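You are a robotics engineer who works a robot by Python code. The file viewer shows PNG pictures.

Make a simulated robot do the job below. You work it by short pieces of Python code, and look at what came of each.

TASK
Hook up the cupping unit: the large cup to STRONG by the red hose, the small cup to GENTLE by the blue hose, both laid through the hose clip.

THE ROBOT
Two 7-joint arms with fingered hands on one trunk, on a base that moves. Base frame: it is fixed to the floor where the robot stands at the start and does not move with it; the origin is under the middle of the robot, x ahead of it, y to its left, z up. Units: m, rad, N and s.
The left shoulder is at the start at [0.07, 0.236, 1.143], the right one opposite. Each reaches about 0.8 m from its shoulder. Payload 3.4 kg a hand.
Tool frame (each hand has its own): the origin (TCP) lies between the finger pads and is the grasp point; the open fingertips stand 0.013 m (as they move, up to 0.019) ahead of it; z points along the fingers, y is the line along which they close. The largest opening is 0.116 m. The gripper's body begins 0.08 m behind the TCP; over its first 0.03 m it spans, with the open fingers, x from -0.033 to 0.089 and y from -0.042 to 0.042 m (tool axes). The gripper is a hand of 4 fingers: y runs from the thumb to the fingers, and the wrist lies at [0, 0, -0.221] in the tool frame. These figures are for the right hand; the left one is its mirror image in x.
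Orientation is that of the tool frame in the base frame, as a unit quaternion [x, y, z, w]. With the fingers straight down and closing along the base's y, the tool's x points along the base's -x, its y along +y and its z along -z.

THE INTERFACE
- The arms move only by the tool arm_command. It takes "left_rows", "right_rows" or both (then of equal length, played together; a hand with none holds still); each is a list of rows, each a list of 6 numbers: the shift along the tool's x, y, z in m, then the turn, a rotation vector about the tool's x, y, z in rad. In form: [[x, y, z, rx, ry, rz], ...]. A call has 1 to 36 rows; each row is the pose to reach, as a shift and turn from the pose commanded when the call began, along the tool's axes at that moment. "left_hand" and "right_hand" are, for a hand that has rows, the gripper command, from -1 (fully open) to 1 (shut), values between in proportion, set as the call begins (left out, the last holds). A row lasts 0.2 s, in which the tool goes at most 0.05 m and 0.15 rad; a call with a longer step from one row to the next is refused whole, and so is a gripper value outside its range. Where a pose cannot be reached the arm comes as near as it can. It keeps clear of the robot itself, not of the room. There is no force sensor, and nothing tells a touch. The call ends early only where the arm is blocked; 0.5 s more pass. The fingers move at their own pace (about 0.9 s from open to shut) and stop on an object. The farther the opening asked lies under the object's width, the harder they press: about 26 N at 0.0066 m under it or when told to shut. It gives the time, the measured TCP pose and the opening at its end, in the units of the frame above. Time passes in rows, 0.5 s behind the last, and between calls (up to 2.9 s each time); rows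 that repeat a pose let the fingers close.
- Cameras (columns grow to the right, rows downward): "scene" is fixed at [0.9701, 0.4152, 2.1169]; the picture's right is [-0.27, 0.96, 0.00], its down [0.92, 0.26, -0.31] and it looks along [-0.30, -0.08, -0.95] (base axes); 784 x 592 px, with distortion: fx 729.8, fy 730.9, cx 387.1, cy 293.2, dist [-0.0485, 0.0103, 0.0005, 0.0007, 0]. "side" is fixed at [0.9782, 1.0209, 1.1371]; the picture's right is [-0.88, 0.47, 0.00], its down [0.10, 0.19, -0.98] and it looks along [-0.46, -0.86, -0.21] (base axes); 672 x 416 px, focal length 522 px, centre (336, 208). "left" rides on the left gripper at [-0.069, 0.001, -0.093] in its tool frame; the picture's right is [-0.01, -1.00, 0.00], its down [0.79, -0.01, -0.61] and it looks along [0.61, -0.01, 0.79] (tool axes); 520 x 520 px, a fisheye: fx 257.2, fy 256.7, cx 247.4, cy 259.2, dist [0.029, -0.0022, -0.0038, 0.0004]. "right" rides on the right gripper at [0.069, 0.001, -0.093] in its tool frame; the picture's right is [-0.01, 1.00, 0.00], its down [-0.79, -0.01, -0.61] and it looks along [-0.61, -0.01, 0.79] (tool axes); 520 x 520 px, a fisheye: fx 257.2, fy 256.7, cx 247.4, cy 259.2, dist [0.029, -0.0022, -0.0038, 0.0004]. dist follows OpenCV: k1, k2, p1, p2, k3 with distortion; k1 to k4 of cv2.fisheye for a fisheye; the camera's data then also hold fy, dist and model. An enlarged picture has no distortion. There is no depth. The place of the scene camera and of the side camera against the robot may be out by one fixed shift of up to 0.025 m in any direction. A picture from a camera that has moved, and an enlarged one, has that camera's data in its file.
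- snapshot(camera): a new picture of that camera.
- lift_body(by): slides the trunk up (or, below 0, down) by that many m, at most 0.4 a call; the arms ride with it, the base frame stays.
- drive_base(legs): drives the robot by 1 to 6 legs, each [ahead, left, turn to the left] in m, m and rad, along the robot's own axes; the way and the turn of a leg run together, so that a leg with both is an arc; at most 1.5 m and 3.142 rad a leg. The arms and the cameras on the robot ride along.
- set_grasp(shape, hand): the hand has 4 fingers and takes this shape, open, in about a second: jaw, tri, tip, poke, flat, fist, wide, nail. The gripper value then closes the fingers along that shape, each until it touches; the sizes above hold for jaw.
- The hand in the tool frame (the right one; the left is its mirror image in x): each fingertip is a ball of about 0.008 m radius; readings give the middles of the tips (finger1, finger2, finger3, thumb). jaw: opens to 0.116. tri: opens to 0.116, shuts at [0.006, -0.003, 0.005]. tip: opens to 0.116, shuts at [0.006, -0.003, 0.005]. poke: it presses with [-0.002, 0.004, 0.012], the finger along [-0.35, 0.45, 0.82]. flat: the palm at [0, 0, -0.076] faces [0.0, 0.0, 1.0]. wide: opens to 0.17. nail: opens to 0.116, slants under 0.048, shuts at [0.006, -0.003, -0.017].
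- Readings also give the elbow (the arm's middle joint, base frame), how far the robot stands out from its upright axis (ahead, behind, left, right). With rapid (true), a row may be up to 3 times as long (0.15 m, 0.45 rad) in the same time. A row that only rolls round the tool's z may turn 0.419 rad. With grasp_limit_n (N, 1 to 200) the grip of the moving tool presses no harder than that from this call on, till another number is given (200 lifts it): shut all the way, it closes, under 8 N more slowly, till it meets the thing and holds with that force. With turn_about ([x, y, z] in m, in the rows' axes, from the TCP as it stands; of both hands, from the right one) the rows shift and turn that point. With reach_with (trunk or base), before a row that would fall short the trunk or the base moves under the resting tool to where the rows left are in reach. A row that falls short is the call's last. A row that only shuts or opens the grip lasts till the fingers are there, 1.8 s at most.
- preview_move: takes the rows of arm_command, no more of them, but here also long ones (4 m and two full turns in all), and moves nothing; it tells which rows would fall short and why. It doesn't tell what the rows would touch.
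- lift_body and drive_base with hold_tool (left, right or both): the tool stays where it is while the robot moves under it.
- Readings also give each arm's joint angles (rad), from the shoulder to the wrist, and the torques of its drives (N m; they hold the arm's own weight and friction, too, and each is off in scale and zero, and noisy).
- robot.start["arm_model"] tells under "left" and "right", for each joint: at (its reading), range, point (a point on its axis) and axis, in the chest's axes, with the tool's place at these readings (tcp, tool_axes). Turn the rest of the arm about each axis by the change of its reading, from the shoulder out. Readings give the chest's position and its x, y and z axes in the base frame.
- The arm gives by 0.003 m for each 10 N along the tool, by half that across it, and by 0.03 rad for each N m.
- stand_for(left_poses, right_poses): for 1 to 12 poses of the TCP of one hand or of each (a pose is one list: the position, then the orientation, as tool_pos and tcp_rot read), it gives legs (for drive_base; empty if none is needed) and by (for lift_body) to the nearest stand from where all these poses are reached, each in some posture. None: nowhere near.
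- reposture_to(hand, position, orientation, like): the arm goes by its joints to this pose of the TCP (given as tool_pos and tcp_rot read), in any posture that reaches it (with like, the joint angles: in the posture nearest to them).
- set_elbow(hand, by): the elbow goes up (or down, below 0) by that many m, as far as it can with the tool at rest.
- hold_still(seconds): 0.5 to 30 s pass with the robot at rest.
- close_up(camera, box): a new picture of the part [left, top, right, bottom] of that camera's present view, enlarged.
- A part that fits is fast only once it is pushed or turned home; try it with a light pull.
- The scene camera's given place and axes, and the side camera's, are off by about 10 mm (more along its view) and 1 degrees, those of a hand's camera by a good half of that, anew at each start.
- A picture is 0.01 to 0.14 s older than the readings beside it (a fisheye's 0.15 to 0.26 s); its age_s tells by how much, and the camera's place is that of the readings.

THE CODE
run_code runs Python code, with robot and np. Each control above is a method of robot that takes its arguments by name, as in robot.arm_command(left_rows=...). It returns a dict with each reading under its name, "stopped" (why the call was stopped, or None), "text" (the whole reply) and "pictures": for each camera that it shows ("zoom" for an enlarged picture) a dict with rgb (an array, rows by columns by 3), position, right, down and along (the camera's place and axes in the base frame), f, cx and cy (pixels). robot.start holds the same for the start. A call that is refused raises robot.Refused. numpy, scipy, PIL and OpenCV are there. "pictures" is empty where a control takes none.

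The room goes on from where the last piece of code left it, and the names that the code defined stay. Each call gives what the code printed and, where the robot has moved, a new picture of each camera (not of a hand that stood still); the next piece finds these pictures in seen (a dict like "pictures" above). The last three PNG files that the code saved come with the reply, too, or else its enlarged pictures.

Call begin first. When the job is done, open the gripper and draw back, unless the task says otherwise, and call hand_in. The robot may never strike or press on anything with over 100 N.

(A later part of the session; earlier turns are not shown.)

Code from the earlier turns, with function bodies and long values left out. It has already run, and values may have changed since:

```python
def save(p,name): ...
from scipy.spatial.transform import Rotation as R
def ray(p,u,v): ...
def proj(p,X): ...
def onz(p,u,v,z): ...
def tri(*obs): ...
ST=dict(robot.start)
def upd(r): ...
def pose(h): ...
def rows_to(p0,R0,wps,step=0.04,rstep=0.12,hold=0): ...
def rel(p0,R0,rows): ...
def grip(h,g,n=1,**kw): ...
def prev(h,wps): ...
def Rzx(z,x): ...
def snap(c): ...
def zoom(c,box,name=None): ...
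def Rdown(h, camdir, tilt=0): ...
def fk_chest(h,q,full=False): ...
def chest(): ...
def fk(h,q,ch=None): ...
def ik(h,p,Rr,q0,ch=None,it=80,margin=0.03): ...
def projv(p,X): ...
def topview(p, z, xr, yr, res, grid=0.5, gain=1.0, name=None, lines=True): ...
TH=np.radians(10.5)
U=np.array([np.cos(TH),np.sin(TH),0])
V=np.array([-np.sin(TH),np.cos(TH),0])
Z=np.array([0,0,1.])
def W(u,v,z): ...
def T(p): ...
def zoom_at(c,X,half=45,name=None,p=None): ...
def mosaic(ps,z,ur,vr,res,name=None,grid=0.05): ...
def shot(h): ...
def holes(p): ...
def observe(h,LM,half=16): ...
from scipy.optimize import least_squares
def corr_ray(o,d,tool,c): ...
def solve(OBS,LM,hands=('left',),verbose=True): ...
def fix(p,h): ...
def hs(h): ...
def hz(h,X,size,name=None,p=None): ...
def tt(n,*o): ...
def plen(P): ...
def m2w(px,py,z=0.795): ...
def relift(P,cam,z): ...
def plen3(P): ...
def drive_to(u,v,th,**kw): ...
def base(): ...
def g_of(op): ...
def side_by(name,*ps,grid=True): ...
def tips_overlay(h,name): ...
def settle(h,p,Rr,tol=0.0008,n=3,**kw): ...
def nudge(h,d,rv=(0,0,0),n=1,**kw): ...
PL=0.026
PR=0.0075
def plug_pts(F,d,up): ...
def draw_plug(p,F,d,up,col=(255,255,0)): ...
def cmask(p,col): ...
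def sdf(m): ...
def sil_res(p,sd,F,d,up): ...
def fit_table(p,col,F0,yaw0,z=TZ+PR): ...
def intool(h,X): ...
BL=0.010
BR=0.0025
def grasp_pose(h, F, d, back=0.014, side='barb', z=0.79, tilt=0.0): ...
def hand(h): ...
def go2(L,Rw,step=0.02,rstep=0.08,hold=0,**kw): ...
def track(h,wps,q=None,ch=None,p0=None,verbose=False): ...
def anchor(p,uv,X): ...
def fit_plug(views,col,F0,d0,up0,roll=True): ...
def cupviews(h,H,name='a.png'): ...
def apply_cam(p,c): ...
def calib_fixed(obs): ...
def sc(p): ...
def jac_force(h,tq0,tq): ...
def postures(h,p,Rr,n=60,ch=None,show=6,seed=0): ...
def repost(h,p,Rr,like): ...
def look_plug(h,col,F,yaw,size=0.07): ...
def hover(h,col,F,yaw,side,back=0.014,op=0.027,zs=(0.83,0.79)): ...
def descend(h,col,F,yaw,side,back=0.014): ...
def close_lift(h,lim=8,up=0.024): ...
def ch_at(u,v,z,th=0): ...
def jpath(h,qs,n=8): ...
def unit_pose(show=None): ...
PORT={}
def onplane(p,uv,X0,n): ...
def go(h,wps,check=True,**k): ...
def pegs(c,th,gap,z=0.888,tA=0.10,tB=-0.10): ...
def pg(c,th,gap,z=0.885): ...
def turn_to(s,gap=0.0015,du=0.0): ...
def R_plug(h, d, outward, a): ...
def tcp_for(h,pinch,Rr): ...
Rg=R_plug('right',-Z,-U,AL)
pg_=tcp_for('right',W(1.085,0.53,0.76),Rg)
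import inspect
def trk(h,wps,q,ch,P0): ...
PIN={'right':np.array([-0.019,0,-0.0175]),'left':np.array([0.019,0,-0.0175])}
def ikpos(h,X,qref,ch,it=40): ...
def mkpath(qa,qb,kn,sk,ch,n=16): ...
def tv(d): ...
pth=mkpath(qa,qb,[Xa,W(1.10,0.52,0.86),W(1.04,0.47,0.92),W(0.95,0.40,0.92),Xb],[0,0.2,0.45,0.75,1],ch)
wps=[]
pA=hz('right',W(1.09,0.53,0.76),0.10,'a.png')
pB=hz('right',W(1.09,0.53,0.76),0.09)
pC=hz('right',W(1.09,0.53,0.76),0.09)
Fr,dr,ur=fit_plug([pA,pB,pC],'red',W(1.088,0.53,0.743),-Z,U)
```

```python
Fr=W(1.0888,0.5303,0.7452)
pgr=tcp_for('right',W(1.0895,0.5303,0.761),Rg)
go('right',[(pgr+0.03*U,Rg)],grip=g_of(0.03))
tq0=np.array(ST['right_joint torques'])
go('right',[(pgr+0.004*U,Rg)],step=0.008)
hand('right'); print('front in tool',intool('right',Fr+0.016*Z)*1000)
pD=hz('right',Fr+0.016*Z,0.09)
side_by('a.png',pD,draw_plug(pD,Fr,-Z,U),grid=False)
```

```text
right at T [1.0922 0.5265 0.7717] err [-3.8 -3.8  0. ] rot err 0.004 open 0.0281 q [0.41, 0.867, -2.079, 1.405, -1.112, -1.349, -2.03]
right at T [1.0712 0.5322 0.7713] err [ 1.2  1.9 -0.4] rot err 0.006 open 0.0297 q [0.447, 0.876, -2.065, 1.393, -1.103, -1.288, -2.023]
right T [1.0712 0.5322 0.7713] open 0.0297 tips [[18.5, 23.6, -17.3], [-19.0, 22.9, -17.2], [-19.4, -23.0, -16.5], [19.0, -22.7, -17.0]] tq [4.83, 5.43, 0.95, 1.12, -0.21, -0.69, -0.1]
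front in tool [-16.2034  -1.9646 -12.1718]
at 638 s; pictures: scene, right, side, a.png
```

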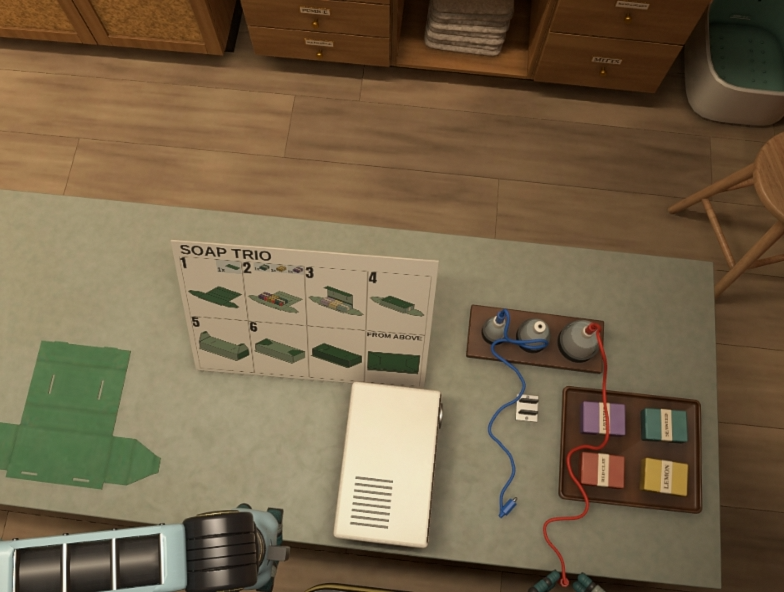

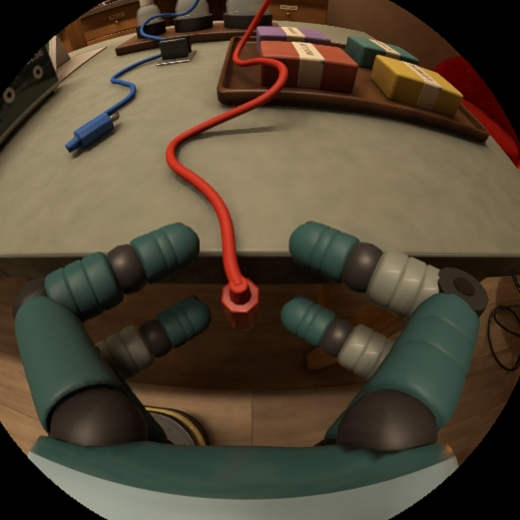

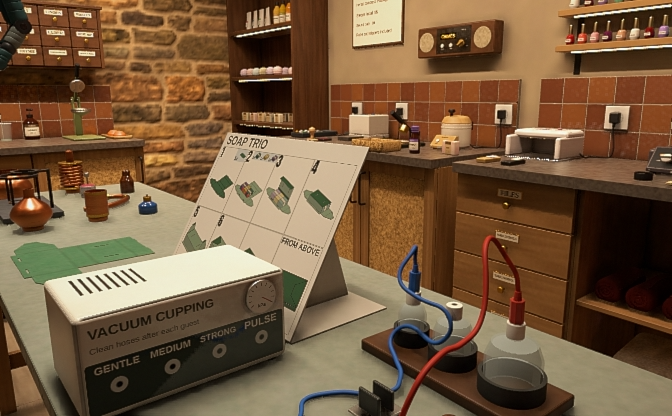

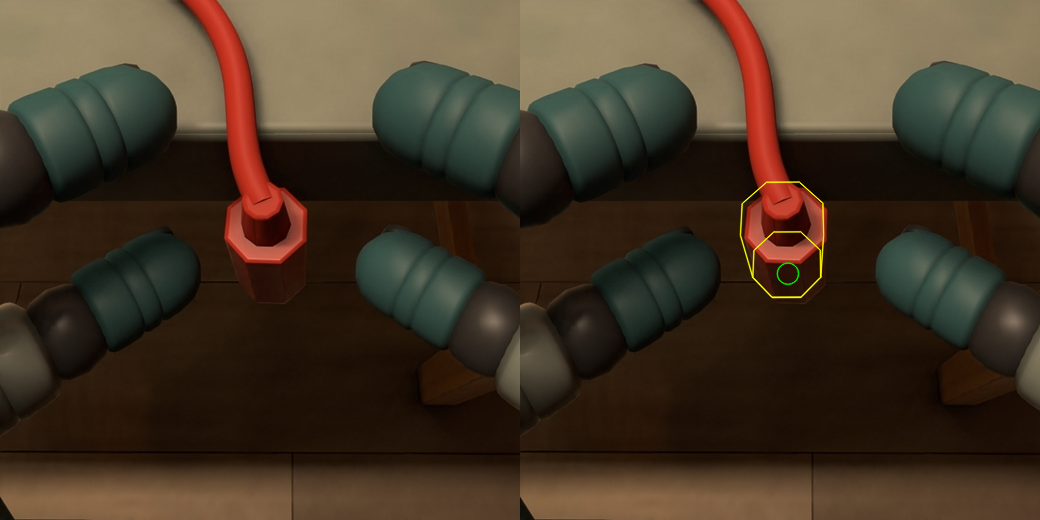

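```python
nudge('right',-0.0048*U-0.0015*V,n=2)
hand('right'); print('front in tool',intool('right',Fr+0.016*Z)*1000)
pD=hz('right',Fr+0.016*Z,0.09)
side_by('a.png',pD,draw_plug(pD,Fr,-Z,U),grid=False)
```

```text
right T [1.0671 0.5309 0.7716] open 0.0299 tips [[18.5, 23.6, -17.3], [-19.0, 22.9, -17.2], [-19.4, -23.0, -16.5], [19.0, -22.7, -17.0]] tq [5.09, 5.64, 1.14, 1.09, -0.29, -0.66, -0.09]
front in tool [-18.0971  -0.7049 -15.8266]
at 639 s; pictures: scene, right, side, a.png
```

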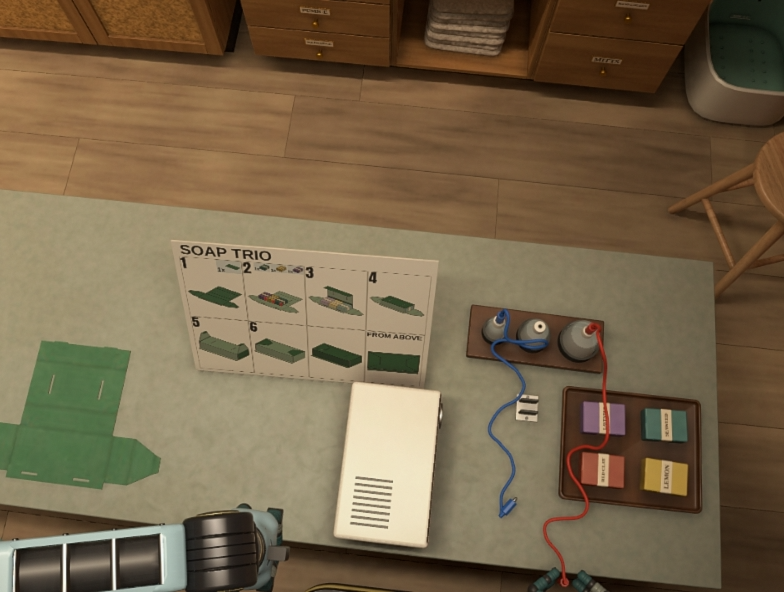

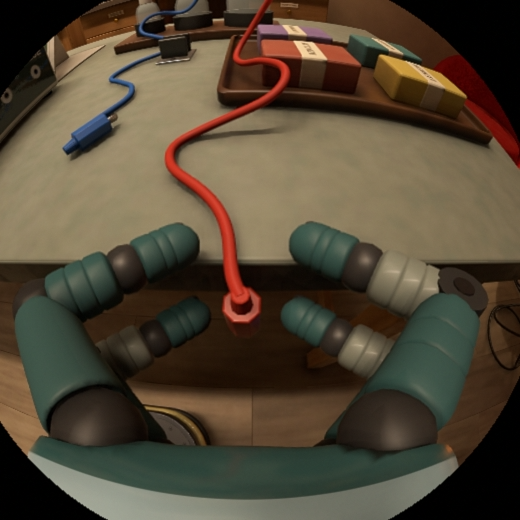

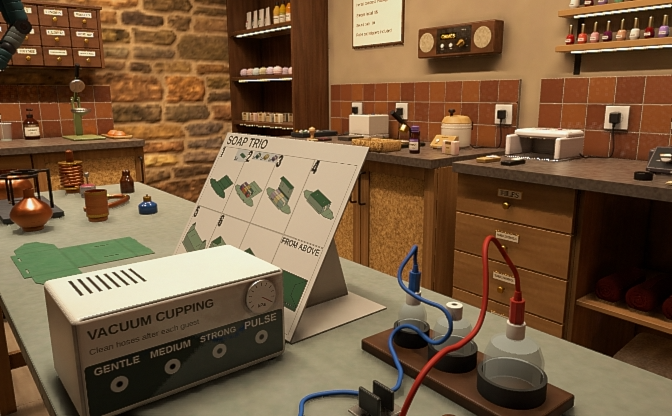

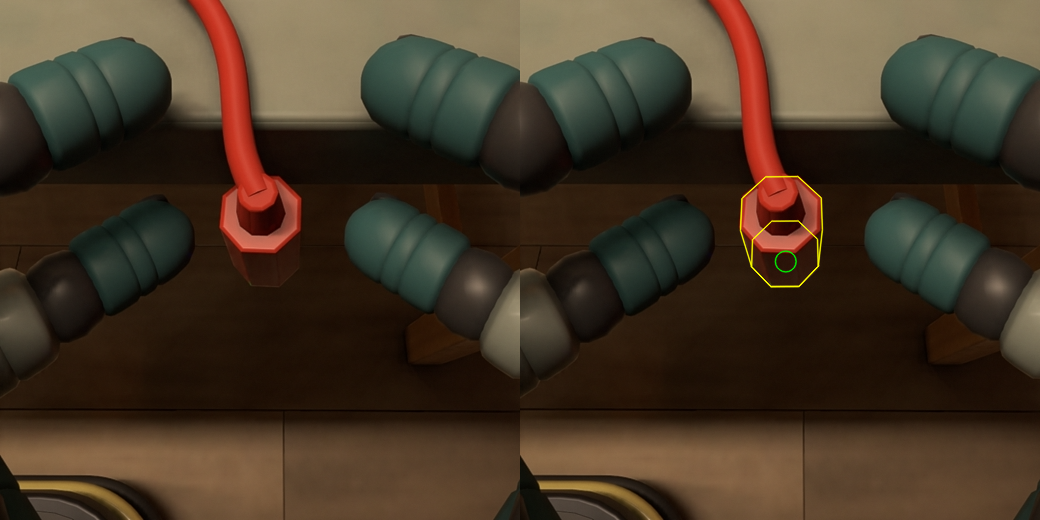

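```python
nudge('right',-0.002*U,n=1)
print('front in tool',intool('right',Fr+0.016*Z)*1000)
grip('right',1.0,6,grasp_limit_n=8); hand('right')
pD=hz('right',Fr+0.016*Z,0.09)
side_by('a.png',pD,draw_plug(pD,Fr,-Z,U),grid=False)
```

```text
front in tool [-17.5839  -1.2346 -17.9304]
right T [1.0652 0.5314 0.7703] open 0.0022 tips [[18.6, 6.5, -19.5], [-18.3, 12.8, -18.2], [-19.0, -12.9, -18.6], [19.2, -5.9, -18.6]] tq [4.67, 5.2, 0.92, 0.87, -0.25, -0.74, -0.1]
at 642 s; pictures: scene, right, side, a.png
```

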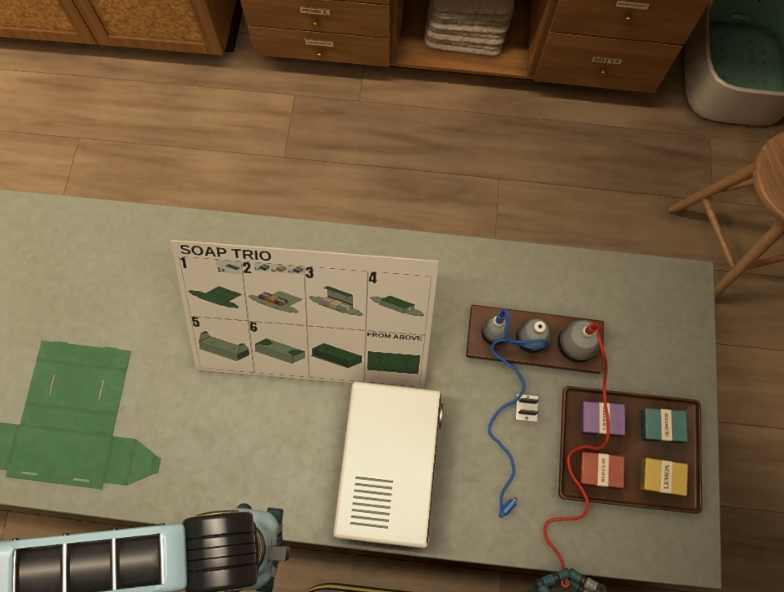

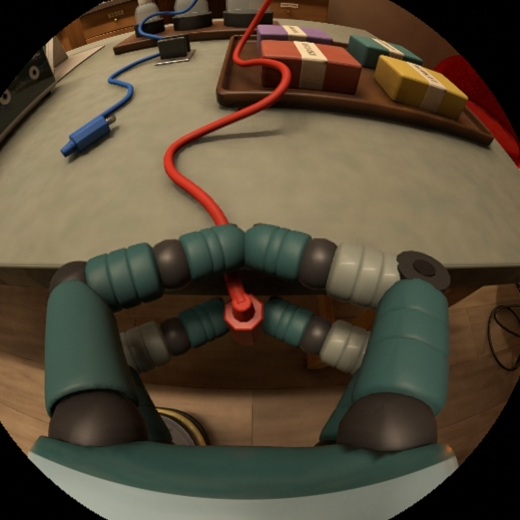

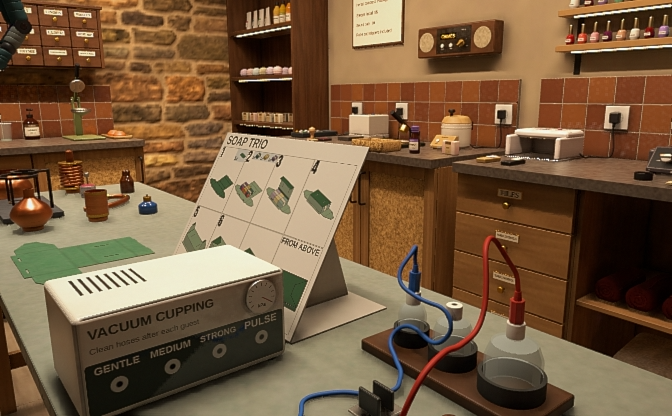

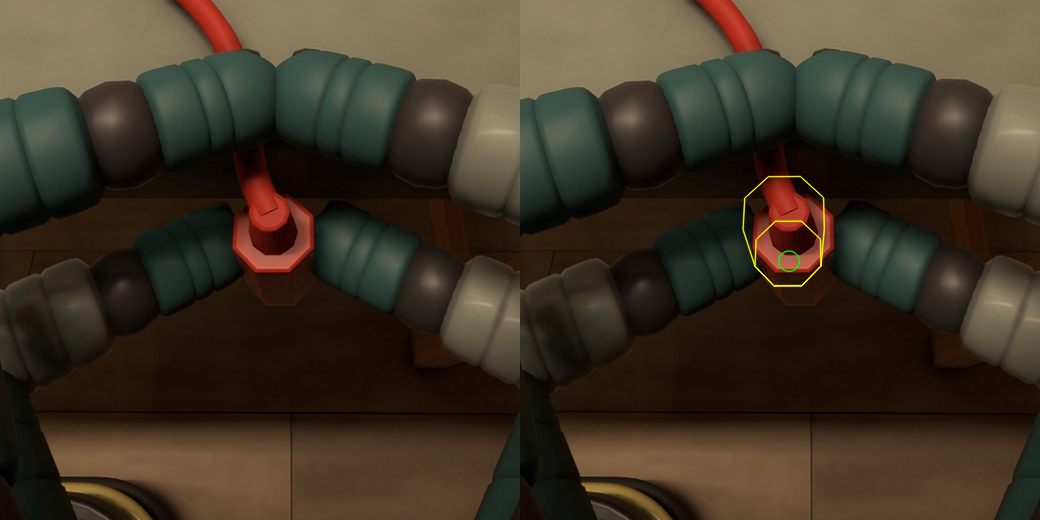

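```python
p1=pD
grip('right',1.0,4,grasp_limit_n=14); hand('right')
p2=hz('right',Fr+0.016*Z,0.09)
side_by('a.png',p1,p2)
```

```text
right T [1.0652 0.5314 0.7703] open 0.0022 tips [[18.6, 6.5, -19.5], [-18.3, 12.8, -18.2], [-18.5, -11.6, -18.0], [19.0, -5.4, -19.3]] tq [4.64, 5.2, 1.24, 0.88, -0.29, -0.72, -0.12]
at 643 s; pictures: scene, side, a.png
```

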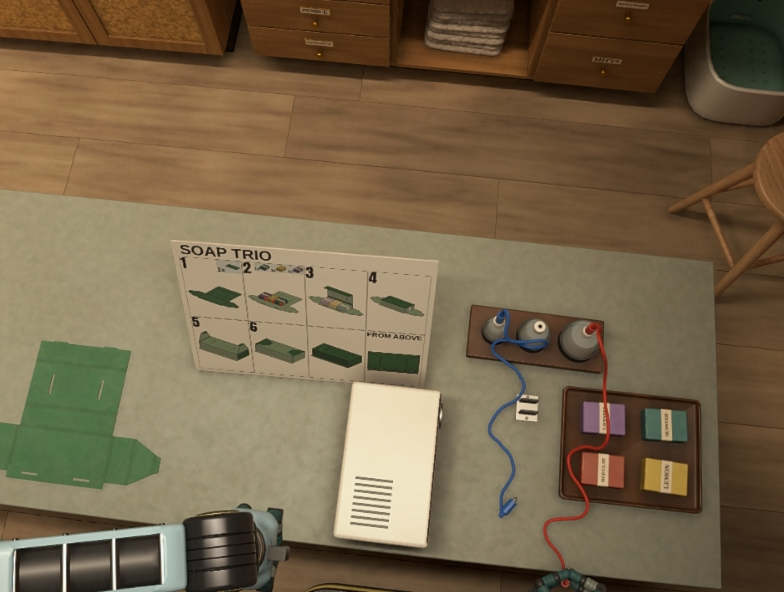

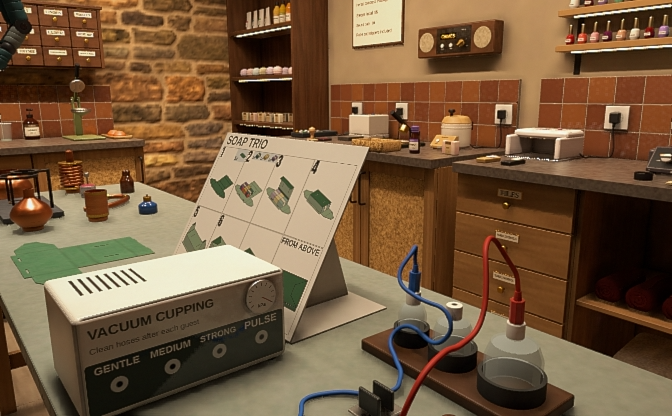

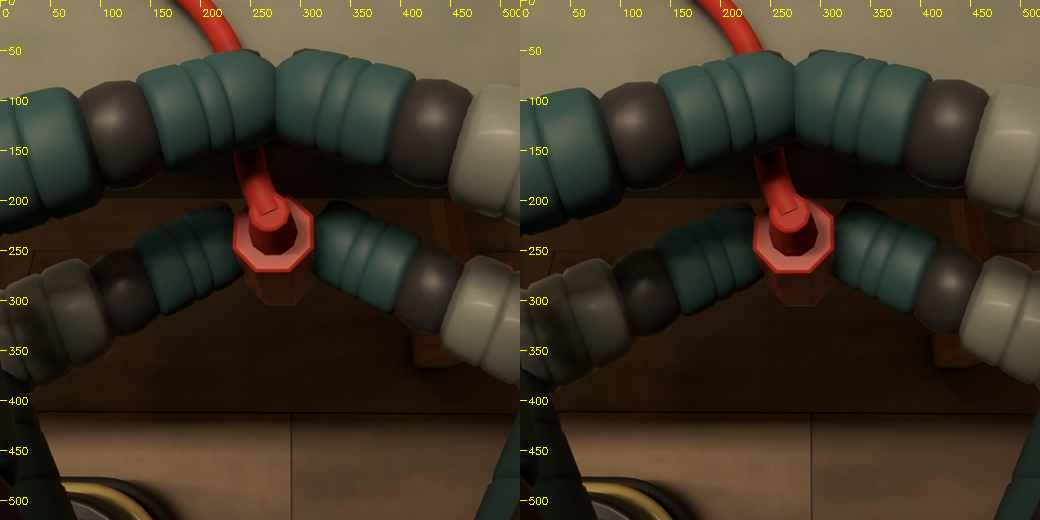

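```python
grip('right',1.0,1,grasp_limit_n=11)
p0,R0=pose('right')
go('right',[(p0+0.004*U+0.02*Z,R0)]+[(p,Rr) for p,Rr,q,pts in pth[1:4]],step=0.02,rstep=0.08)
hand('right')
go('right',[(p,Rr) for p,Rr,q,pts in pth[4:11]],step=0.02,rstep=0.08)
hand('right')
PP=lambda h: pose(h)[0]+pose(h)[1].apply(PIN[h])
hz('right',PP('right'),0.09,'a.png')
```

```text
right at T [1.0771 0.5291 0.8653] err [-0.3  0.4  0.2] rot err 0.003 open 0.0015 q [0.487, 1.14, -1.962, 1.951, -0.915, -1.407, -2.162]
right T [1.0771 0.5291 0.8653] open 0.0015 tips [[18.6, 6.5, -19.5], [-18.3, 12.8, -18.2], [-18.5, -11.6, -18.0], [19.0, -5.4, -19.3]] tq [4.45, 5.64, 1.99, 2.66, -0.54, -0.68, -0.1]
right at T [0.9708 0.4477 0.9087] err [-0.1  1.2  1.9] rot err 0.005 open 0.0015 q [0.923, 1.108, -1.574, 2.047, 0.656, -1.051, -2.436]
right T [0.9708 0.4477 0.9087] open 0.0015 tips [[18.6, 6.5, -19.5], [-18.3, 12.8, -18.2], [-18.5, -11.6, -18.0], [19.0, -5.4, -19.3]] tq [9.28, 2.62, 5.49, 2.14, -0.23, -0.01, -0.09]
at 649 s; pictures: scene, right, side, a.png
```

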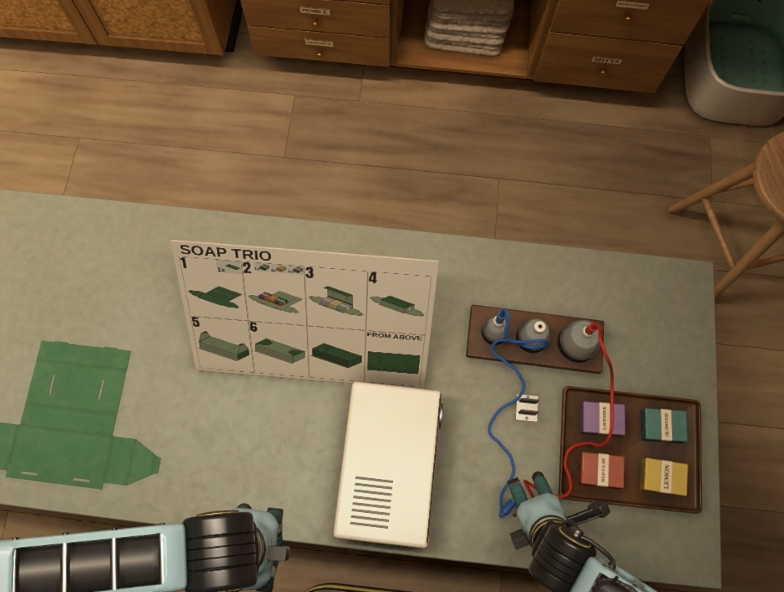

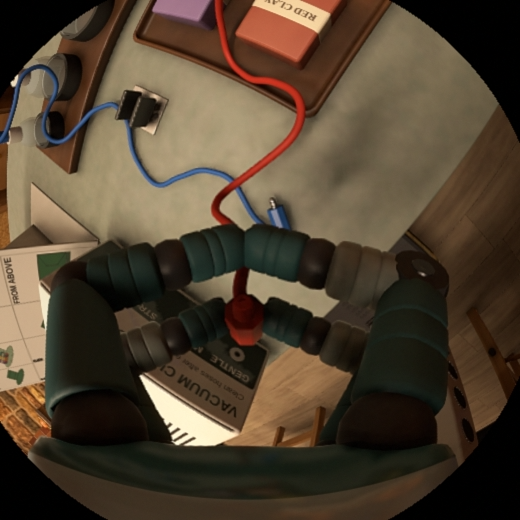

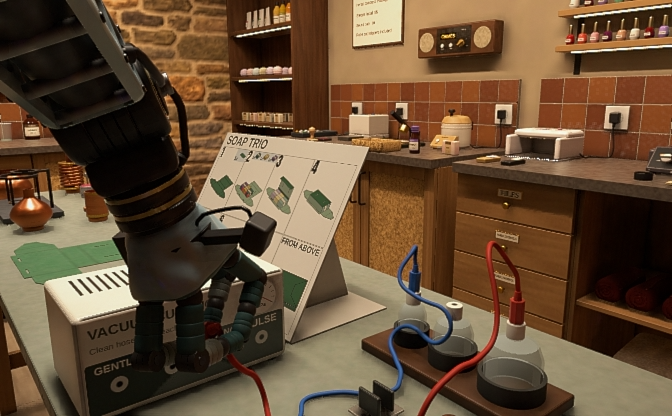

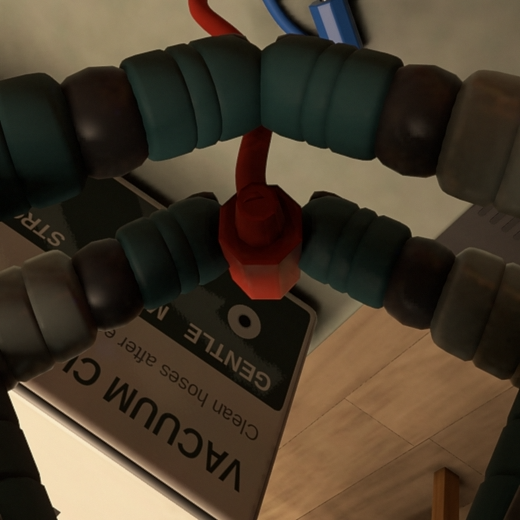

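```python
print(unit_pose())
RL=Rdown('left',TH+np.pi/2,0)
print(T(pose('left')[0]),(pose('left')[1].inv()*RL).magnitude())
go('left',[(W(0.93,0.10,1.0),RL),(W(0.9035,0.10,0.93),RL),(W(0.9035,0.10,0.885),RL)])
pl=hz('left',W(0.9035,0.135,0.885),0.14,'a.png')
```

```text
unit centre [0.9314 0.2072] size [146.4 247. ] angle 89.5
(array([0.9314, 0.2072]), (146.43478393554688, 246.95484924316406), 89.49394226074219)
[1.0703 0.0669 1.1649] 0.0027865954189708764
left at T [0.9021 0.102  0.8861] err [-1.4  2.   1.1] rot err 0.002 open 0.0044 q [1.494, 0.293, -2.203, 1.302, -1.461, 0.918, 0.998]
at 652 s; pictures: scene, left, side, a.png
```

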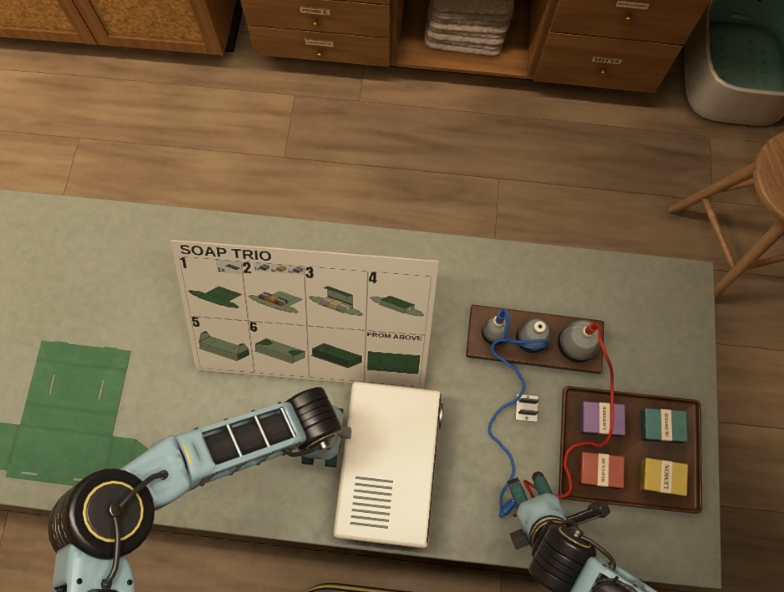

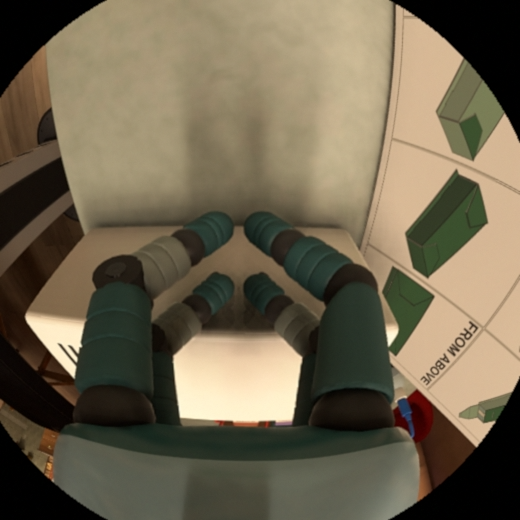

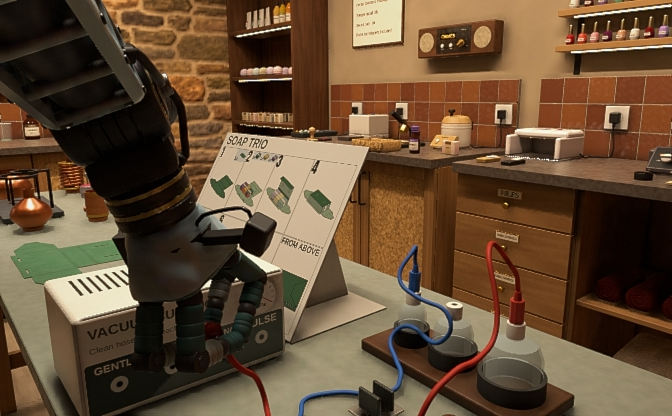

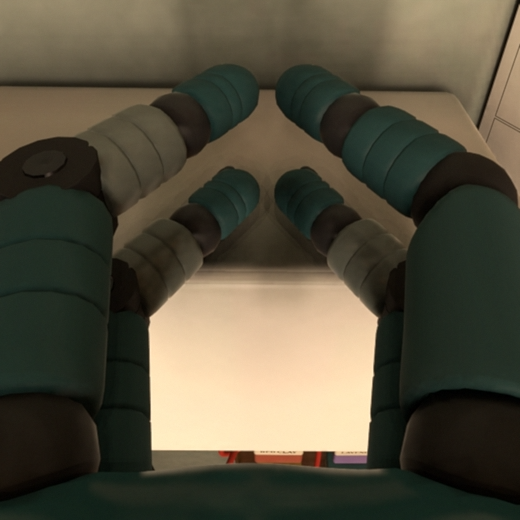

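```python
for uv,z in (((100,87),0.784),((420,91),0.784),((260,272),0.903),((260,290),0.905),((260,450),0.905)): print(T(onz(pl,*uv,z)))
hand('left')
```

```text
[0.9945 0.1393 0.784 ]
[0.8241 0.1418 0.784 ]
[0.9053 0.1354 0.903 ]
[0.9054 0.1417 0.905 ]
[0.9093 0.2802 0.905 ]
left T [0.9021 0.102  0.8861] open 0.0044 tips [[-19.1, 10.2, 4.6], [18.9, 10.8, 4.2], [18.4, -10.1, 4.7], [-17.9, -10.0, 5.2]] tq [19.29, -0.1, 4.28, -1.33, 0.1, -0.01, 0.02]
at 652 s; pictures: none, as the robot has not moved
```

```python
tqL=np.array(ST['left_joint torques'])
nudge('left',0.008*V+0.0015*U,n=3); hand('left'); print(jac_force('left',tqL,np.array(ST['left_joint torques'])))
go('right',[(p,Rr) for p,Rr,q,pts in pth[11:]],step=0.02,rstep=0.08)
hand('right')
pE=hz('right',PP('right')-0.02*V,0.11,'a.png')
```

```text
left T [0.9059 0.1093 0.8854] open 0.0044 tips [[-19.1, 10.2, 4.6], [18.9, 10.8, 4.2], [18.4, -10.1, 4.7], [-17.9, -10.0, 5.2]] tq [19.85, -0.71, 4.5, -1.59, 0.18, 0.08, 0.03]
[0.228  0.2165 1.4168]
right at T [0.9028 0.3536 0.8297] err [-0.7 -0.9 -1.6] rot err 0.005 open 0.0015 q [0.874, 0.6, -1.403, 1.157, 1.534, -0.941, -2.749]
right T [0.9028 0.3536 0.8297] open 0.0015 tips [[18.6, 6.5, -19.5], [-18.3, 12.8, -18.2], [-18.5, -11.6, -18.0], [19.0, -5.4, -19.3]] tq [12.75, 2.26, 4.91, 1.47, 0.27, 0.14, -0.03]
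at 656 s; pictures: scene, right, left, side, a.png
```

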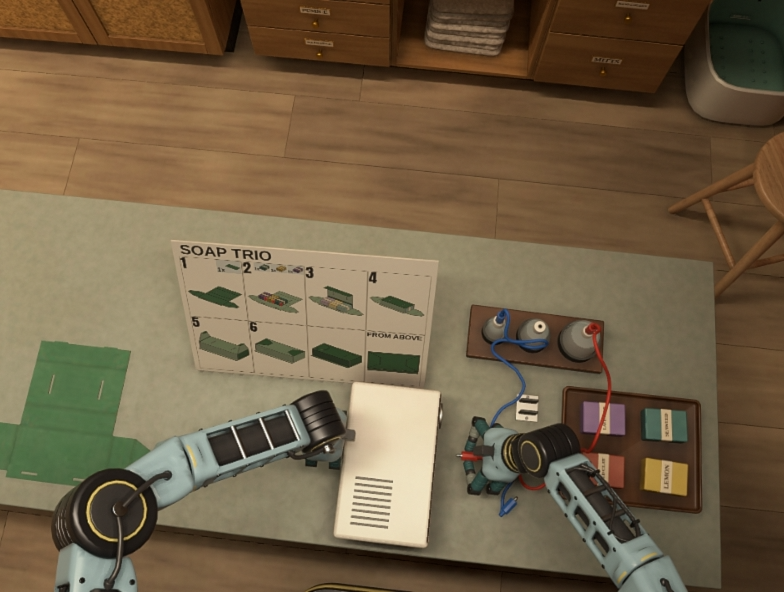

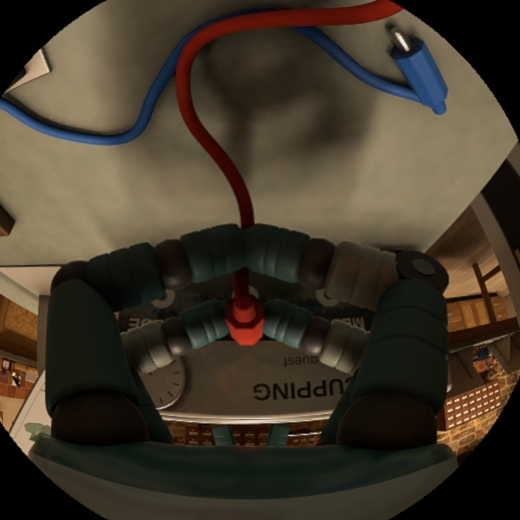

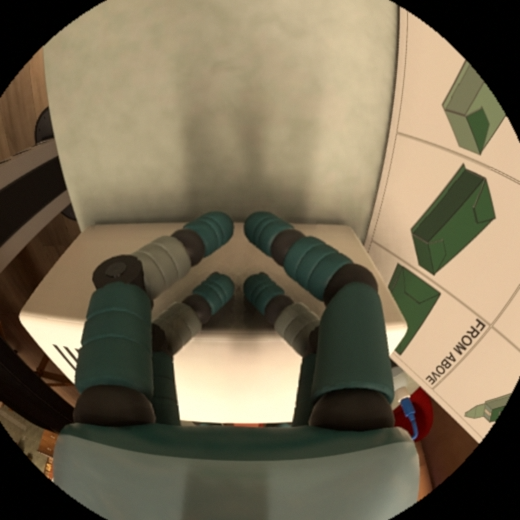

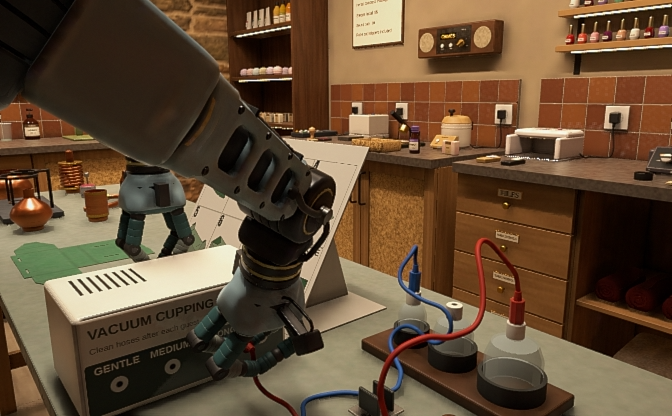

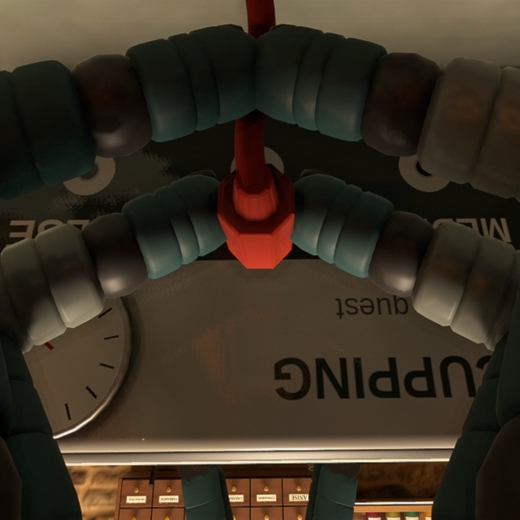

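```python
pE=hz('right',PP('right'),0.05)
ps1=sc(zoom('scene',[420,425,490,485]))
def bright(p,g=2.0):
    q=dict(p); q['rgb']=np.clip(255*(np.asarray(p['rgb'])/255.)**(1/g),0,255).astype('uint8'); return q
P_,R_=pose('right')
F_t=np.array([-0.0176,0.0,-0.0179])+Rg.inv().apply(0.004*U-0.016*Z); d_t=Rg.inv().apply(-Z); up_t=Rg.inv().apply(U)
side_by('a.png',bright(pE),draw_plug(bright(pE),P_+R_.apply(F_t),R_.apply(d_t),R_.apply(up_t)))
side_by('b.png',ps1)
print(BL,BR,PL,PR,PORT)
```

```text
0.01 0.0025 0.026 0.0075 {'GENTLE': array([0.949 , 0.4688, 0.8248]), 'MEDIUM': array([0.8921, 0.4589, 0.8244]), 'STRONG': array([0.8355, 0.4496, 0.8248]), 'PULSE': array([0.9341, 0.5064, 0.8257])}
at 656 s; pictures: a.png, b.png
```

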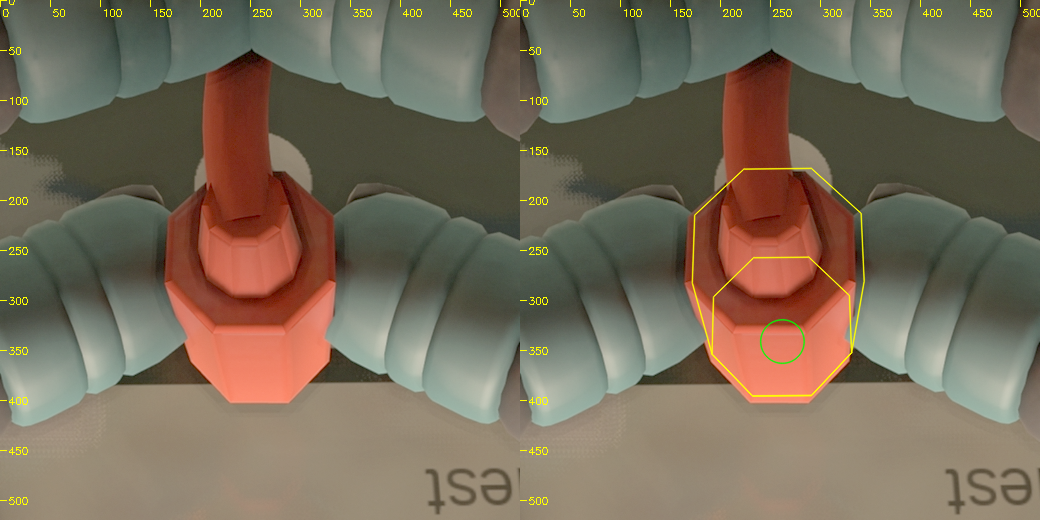

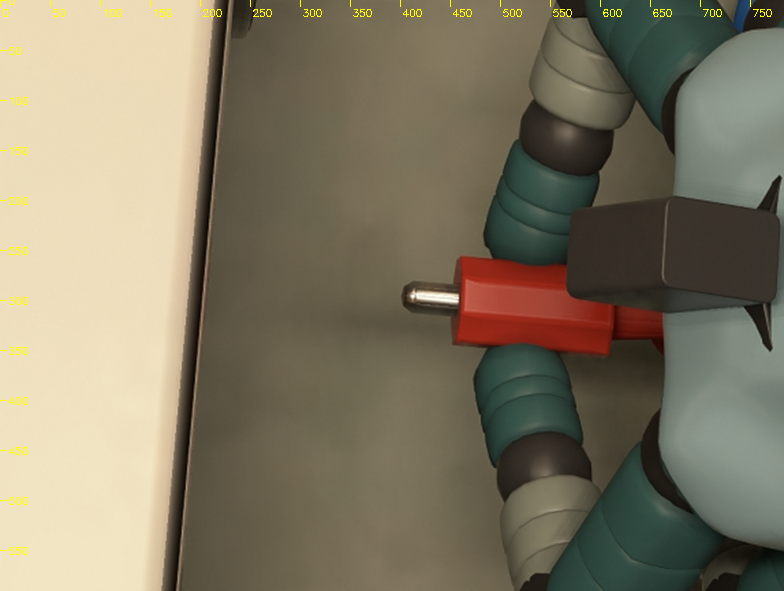

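```python
def fit_corners(p,back,front,F0,d0,up0,extra=None):
    _,_,e1,e2=plug_pts(F0,d0,up0)
    def un(x):
        Rr=R.from_rotvec((e1*x[3]+e2*x[4]+d0*x[5])/50); return F0+x[:3]/1000,Rr.apply(d0),Rr.apply(e1)
    a,b,_,_=plug_pts(F0,d0,up0)
    ia=[np.argmin([np.linalg.norm(np.array(proj(p,X))-uv) for X in a]) for uv in front]
    ib=[np.argmin([np.linalg.norm(np.array(proj(p,X))-uv) for X in b]) for uv in back]
    def f(x):
        F,d,up=un(x); a,b,_,_=plug_pts(F,d,up)
        r=[np.array(proj(p,a[i]))-uv for i,uv in zip(ia,front)]+[np.array(proj(p,b[i]))-uv for i,uv in zip(ib,back)]
        r=np.concatenate(r)
        if extra: r=np.r_[r,extra(F,d,up)]
        return r
    s=least_squares(f,np.zeros(6)); print('res',np.round(s.fun,1)); return un(s.x)
F1,d1,u1=fit_corners(pE,[(283,171),(333,215),(335,282),(289,327),(212,327),(165,283),(167,216)],[(232,403),(289,403),(329,360),(190,360)],P_+R_.apply(F_t),R_.apply(d_t),R_.apply(up_t))
print(T(F1),tv(d1),tv(u1)); print('tool',intool('right',F1)*1000,R_.inv().apply(d1))
print('scene tip',T(onz(ps1,402,296,F1[2])),'front',T(onz(ps1,455,300,F1[2])),'back',T(onz(ps1,610,310,F1[2])))
print('panel top edge scene',T(onz(ps1,205,200,0.903)),T(onz(ps1,180,500,0.903)),'bottom',T(onz(ps1,213,200,0.785)),T(onz(ps1,187,500,0.785)))
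print('port proj',proj(pE,PORT['STRONG']),T(PORT['STRONG']))
side_by('a.png',draw_plug(bright(pE),F1,d1,u1))
```

```text
res [-1.4 -0.3  0.  -0.7  0.1  0.2  0.8  1.4  0.7 -0.8 -0.7 -1.3 -0.4 -2.4 -3.4  2.4  1.9  3.1  0.7 -1.6  1.8 -0.3]
[0.9025 0.3268 0.8576] [ 0.02 -1.    0.04] [-0.01  0.04  1.  ]
tool [-35.5468  -0.1624 -15.1923] [-0.9358  0.0201  0.3519]
scene tip [0.9052 0.3198 0.8576] front [0.9049 0.329  0.8576] back [0.9039 0.3559 0.8576]
panel top edge scene [0.8972 0.2826 0.903 ] [0.9466 0.2826 0.903 ] bottom [0.8843 0.2886 0.785 ] [0.9384 0.2884 0.785 ]
port proj [266.2158 177.9592] [0.9035 0.2898 0.8248]
at 656 s; pictures: a.png
```

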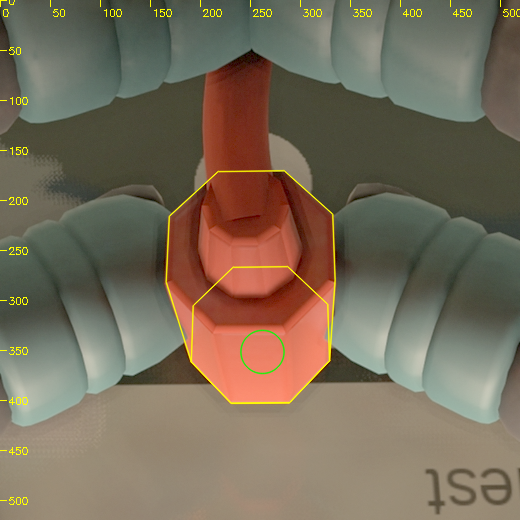

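```python
Ft=intool('right',F1); dt=R_.inv().apply(d1); ut=R_.inv().apply(u1)
P0_,R0_=pose('right')
go('right',[(P0_-0.017*U-0.004*Z,R0_)]); pF=hz('right',PORT['STRONG'],0.06)
go('right',[(P0_+0.02*U-0.004*Z,R0_)]); pG=hz('right',PORT['STRONG'],0.06)
side_by('a.png',bright(pF),bright(pG))
```

```text
right at T [0.887  0.3542 0.825 ] err [ 1.2  0.6 -0.7] rot err 0.005 open 0.0015 q [0.885, 0.534, -1.386, 1.033, 1.564, -0.962, -2.82]
right at T [0.9225 0.3552 0.8288] err [-0.3  1.6  3.1] rot err 0.01 open 0.0015 q [0.841, 0.665, -1.41, 1.276, 1.484, -0.906, -2.684]
at 659 s; pictures: scene, right, side, a.png
```

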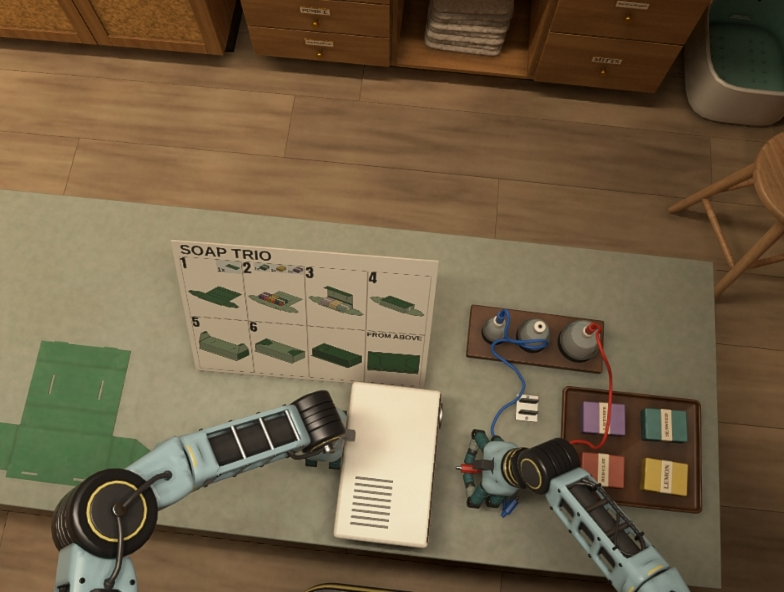

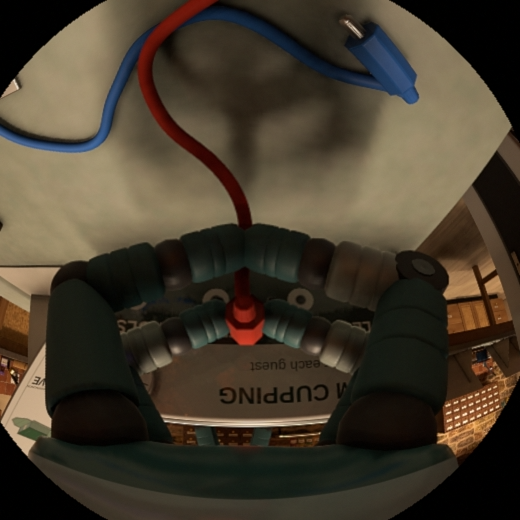

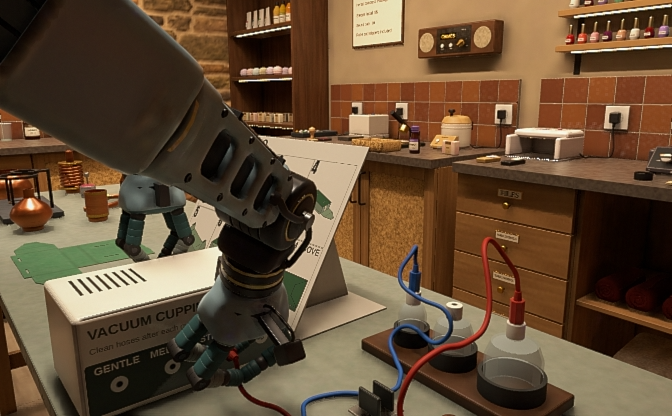

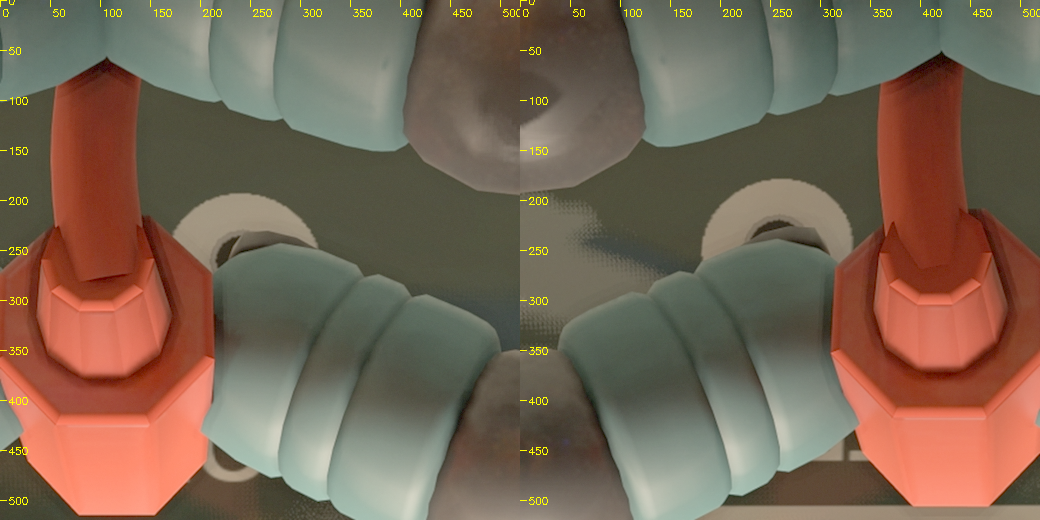

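```python
X=tt('strong',(pF,243,264),(pG,257.5,250))
for p,uv in ((pF,(243,264)),(pG,(257.5,250)),(pE,(253,188))): print(T(onplane(p,uv,PORT['STRONG'],V)))
pM=hz('right',PORT['MEDIUM'],0.05)
side_by('a.png',bright(pM))
```

```text
strong [0.9022 0.2914 0.8262] [0.7839 0.7839]
[0.9023 0.2898 0.8265]
[0.9019 0.2898 0.8248]
[0.9014 0.2898 0.8264]
at 663 s; pictures: a.png
```

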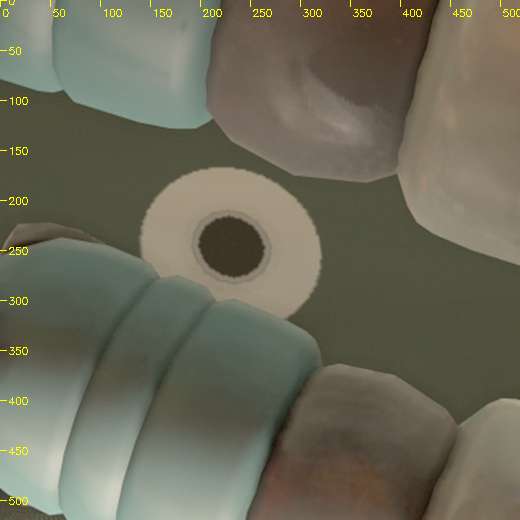

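```python
print(T(onplane(pM,(231,247),PORT['STRONG'],V)))
PS=W(0.9020,0.2898,0.8258)
Ft=Ft-0.002*np.array([-0.8,0,0.6])
Rins=R.align_vectors([-V,Z],[dt,ut],weights=[10,1])[0]
def plugnow(h='right'):
    P,Rr=pose(h); d=Rr.apply(dt); F=P+Rr.apply(Ft); return F,d,Rr.apply(ut),F+0.010*d
def report(PS,h='right'):
    F,d,up,tip=plugnow(h); print('tip-port mm',np.round((T(tip)-T(PS))*1000,1),'dir',tv(d),'TCP',T(pose(h)[0]))
tgt=lambda PS,s:(PS+V*(0.010+s)-Rins.apply(Ft),Rins)
go('right',[tgt(PS,0.02)],step=0.02); report(PS)
go('right',[tgt(PS,0.006)],step=0.007); report(PS)
robot.hold_still(seconds=0.5)
pH=hz('right',PS,0.16); ps1=sc(zoom('scene',[410,425,480,485]))
side_by('a.png',bright(pH)); side_by('b.png',ps1)
```

```text
[0.9593 0.2898 0.8246]
right at T [0.9026 0.3442 0.7958] err [ 0.1 -1.6 -2.7] rot err 0.007 open 0.0015 q [0.84, 0.501, -1.412, 1.031, 1.473, -0.897, -2.742]
tip-port mm [ 0.3 18.3 -2.8] dir [ 0.01 -1.   -0.  ] TCP [0.9026 0.3442 0.7958]
right at T [0.9026 0.333  0.8007] err [0.1 1.2 2.2] rot err 0.005 open 0.0015 q [0.845, 0.483, -1.419, 1.044, 1.45, -0.897, -2.695]
tip-port mm [-0.1  7.1  2.1] dir [-0. -1. -0.] TCP [0.9026 0.333  0.8007]
at 669 s; pictures: scene, right, side, a.png, b.png
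```

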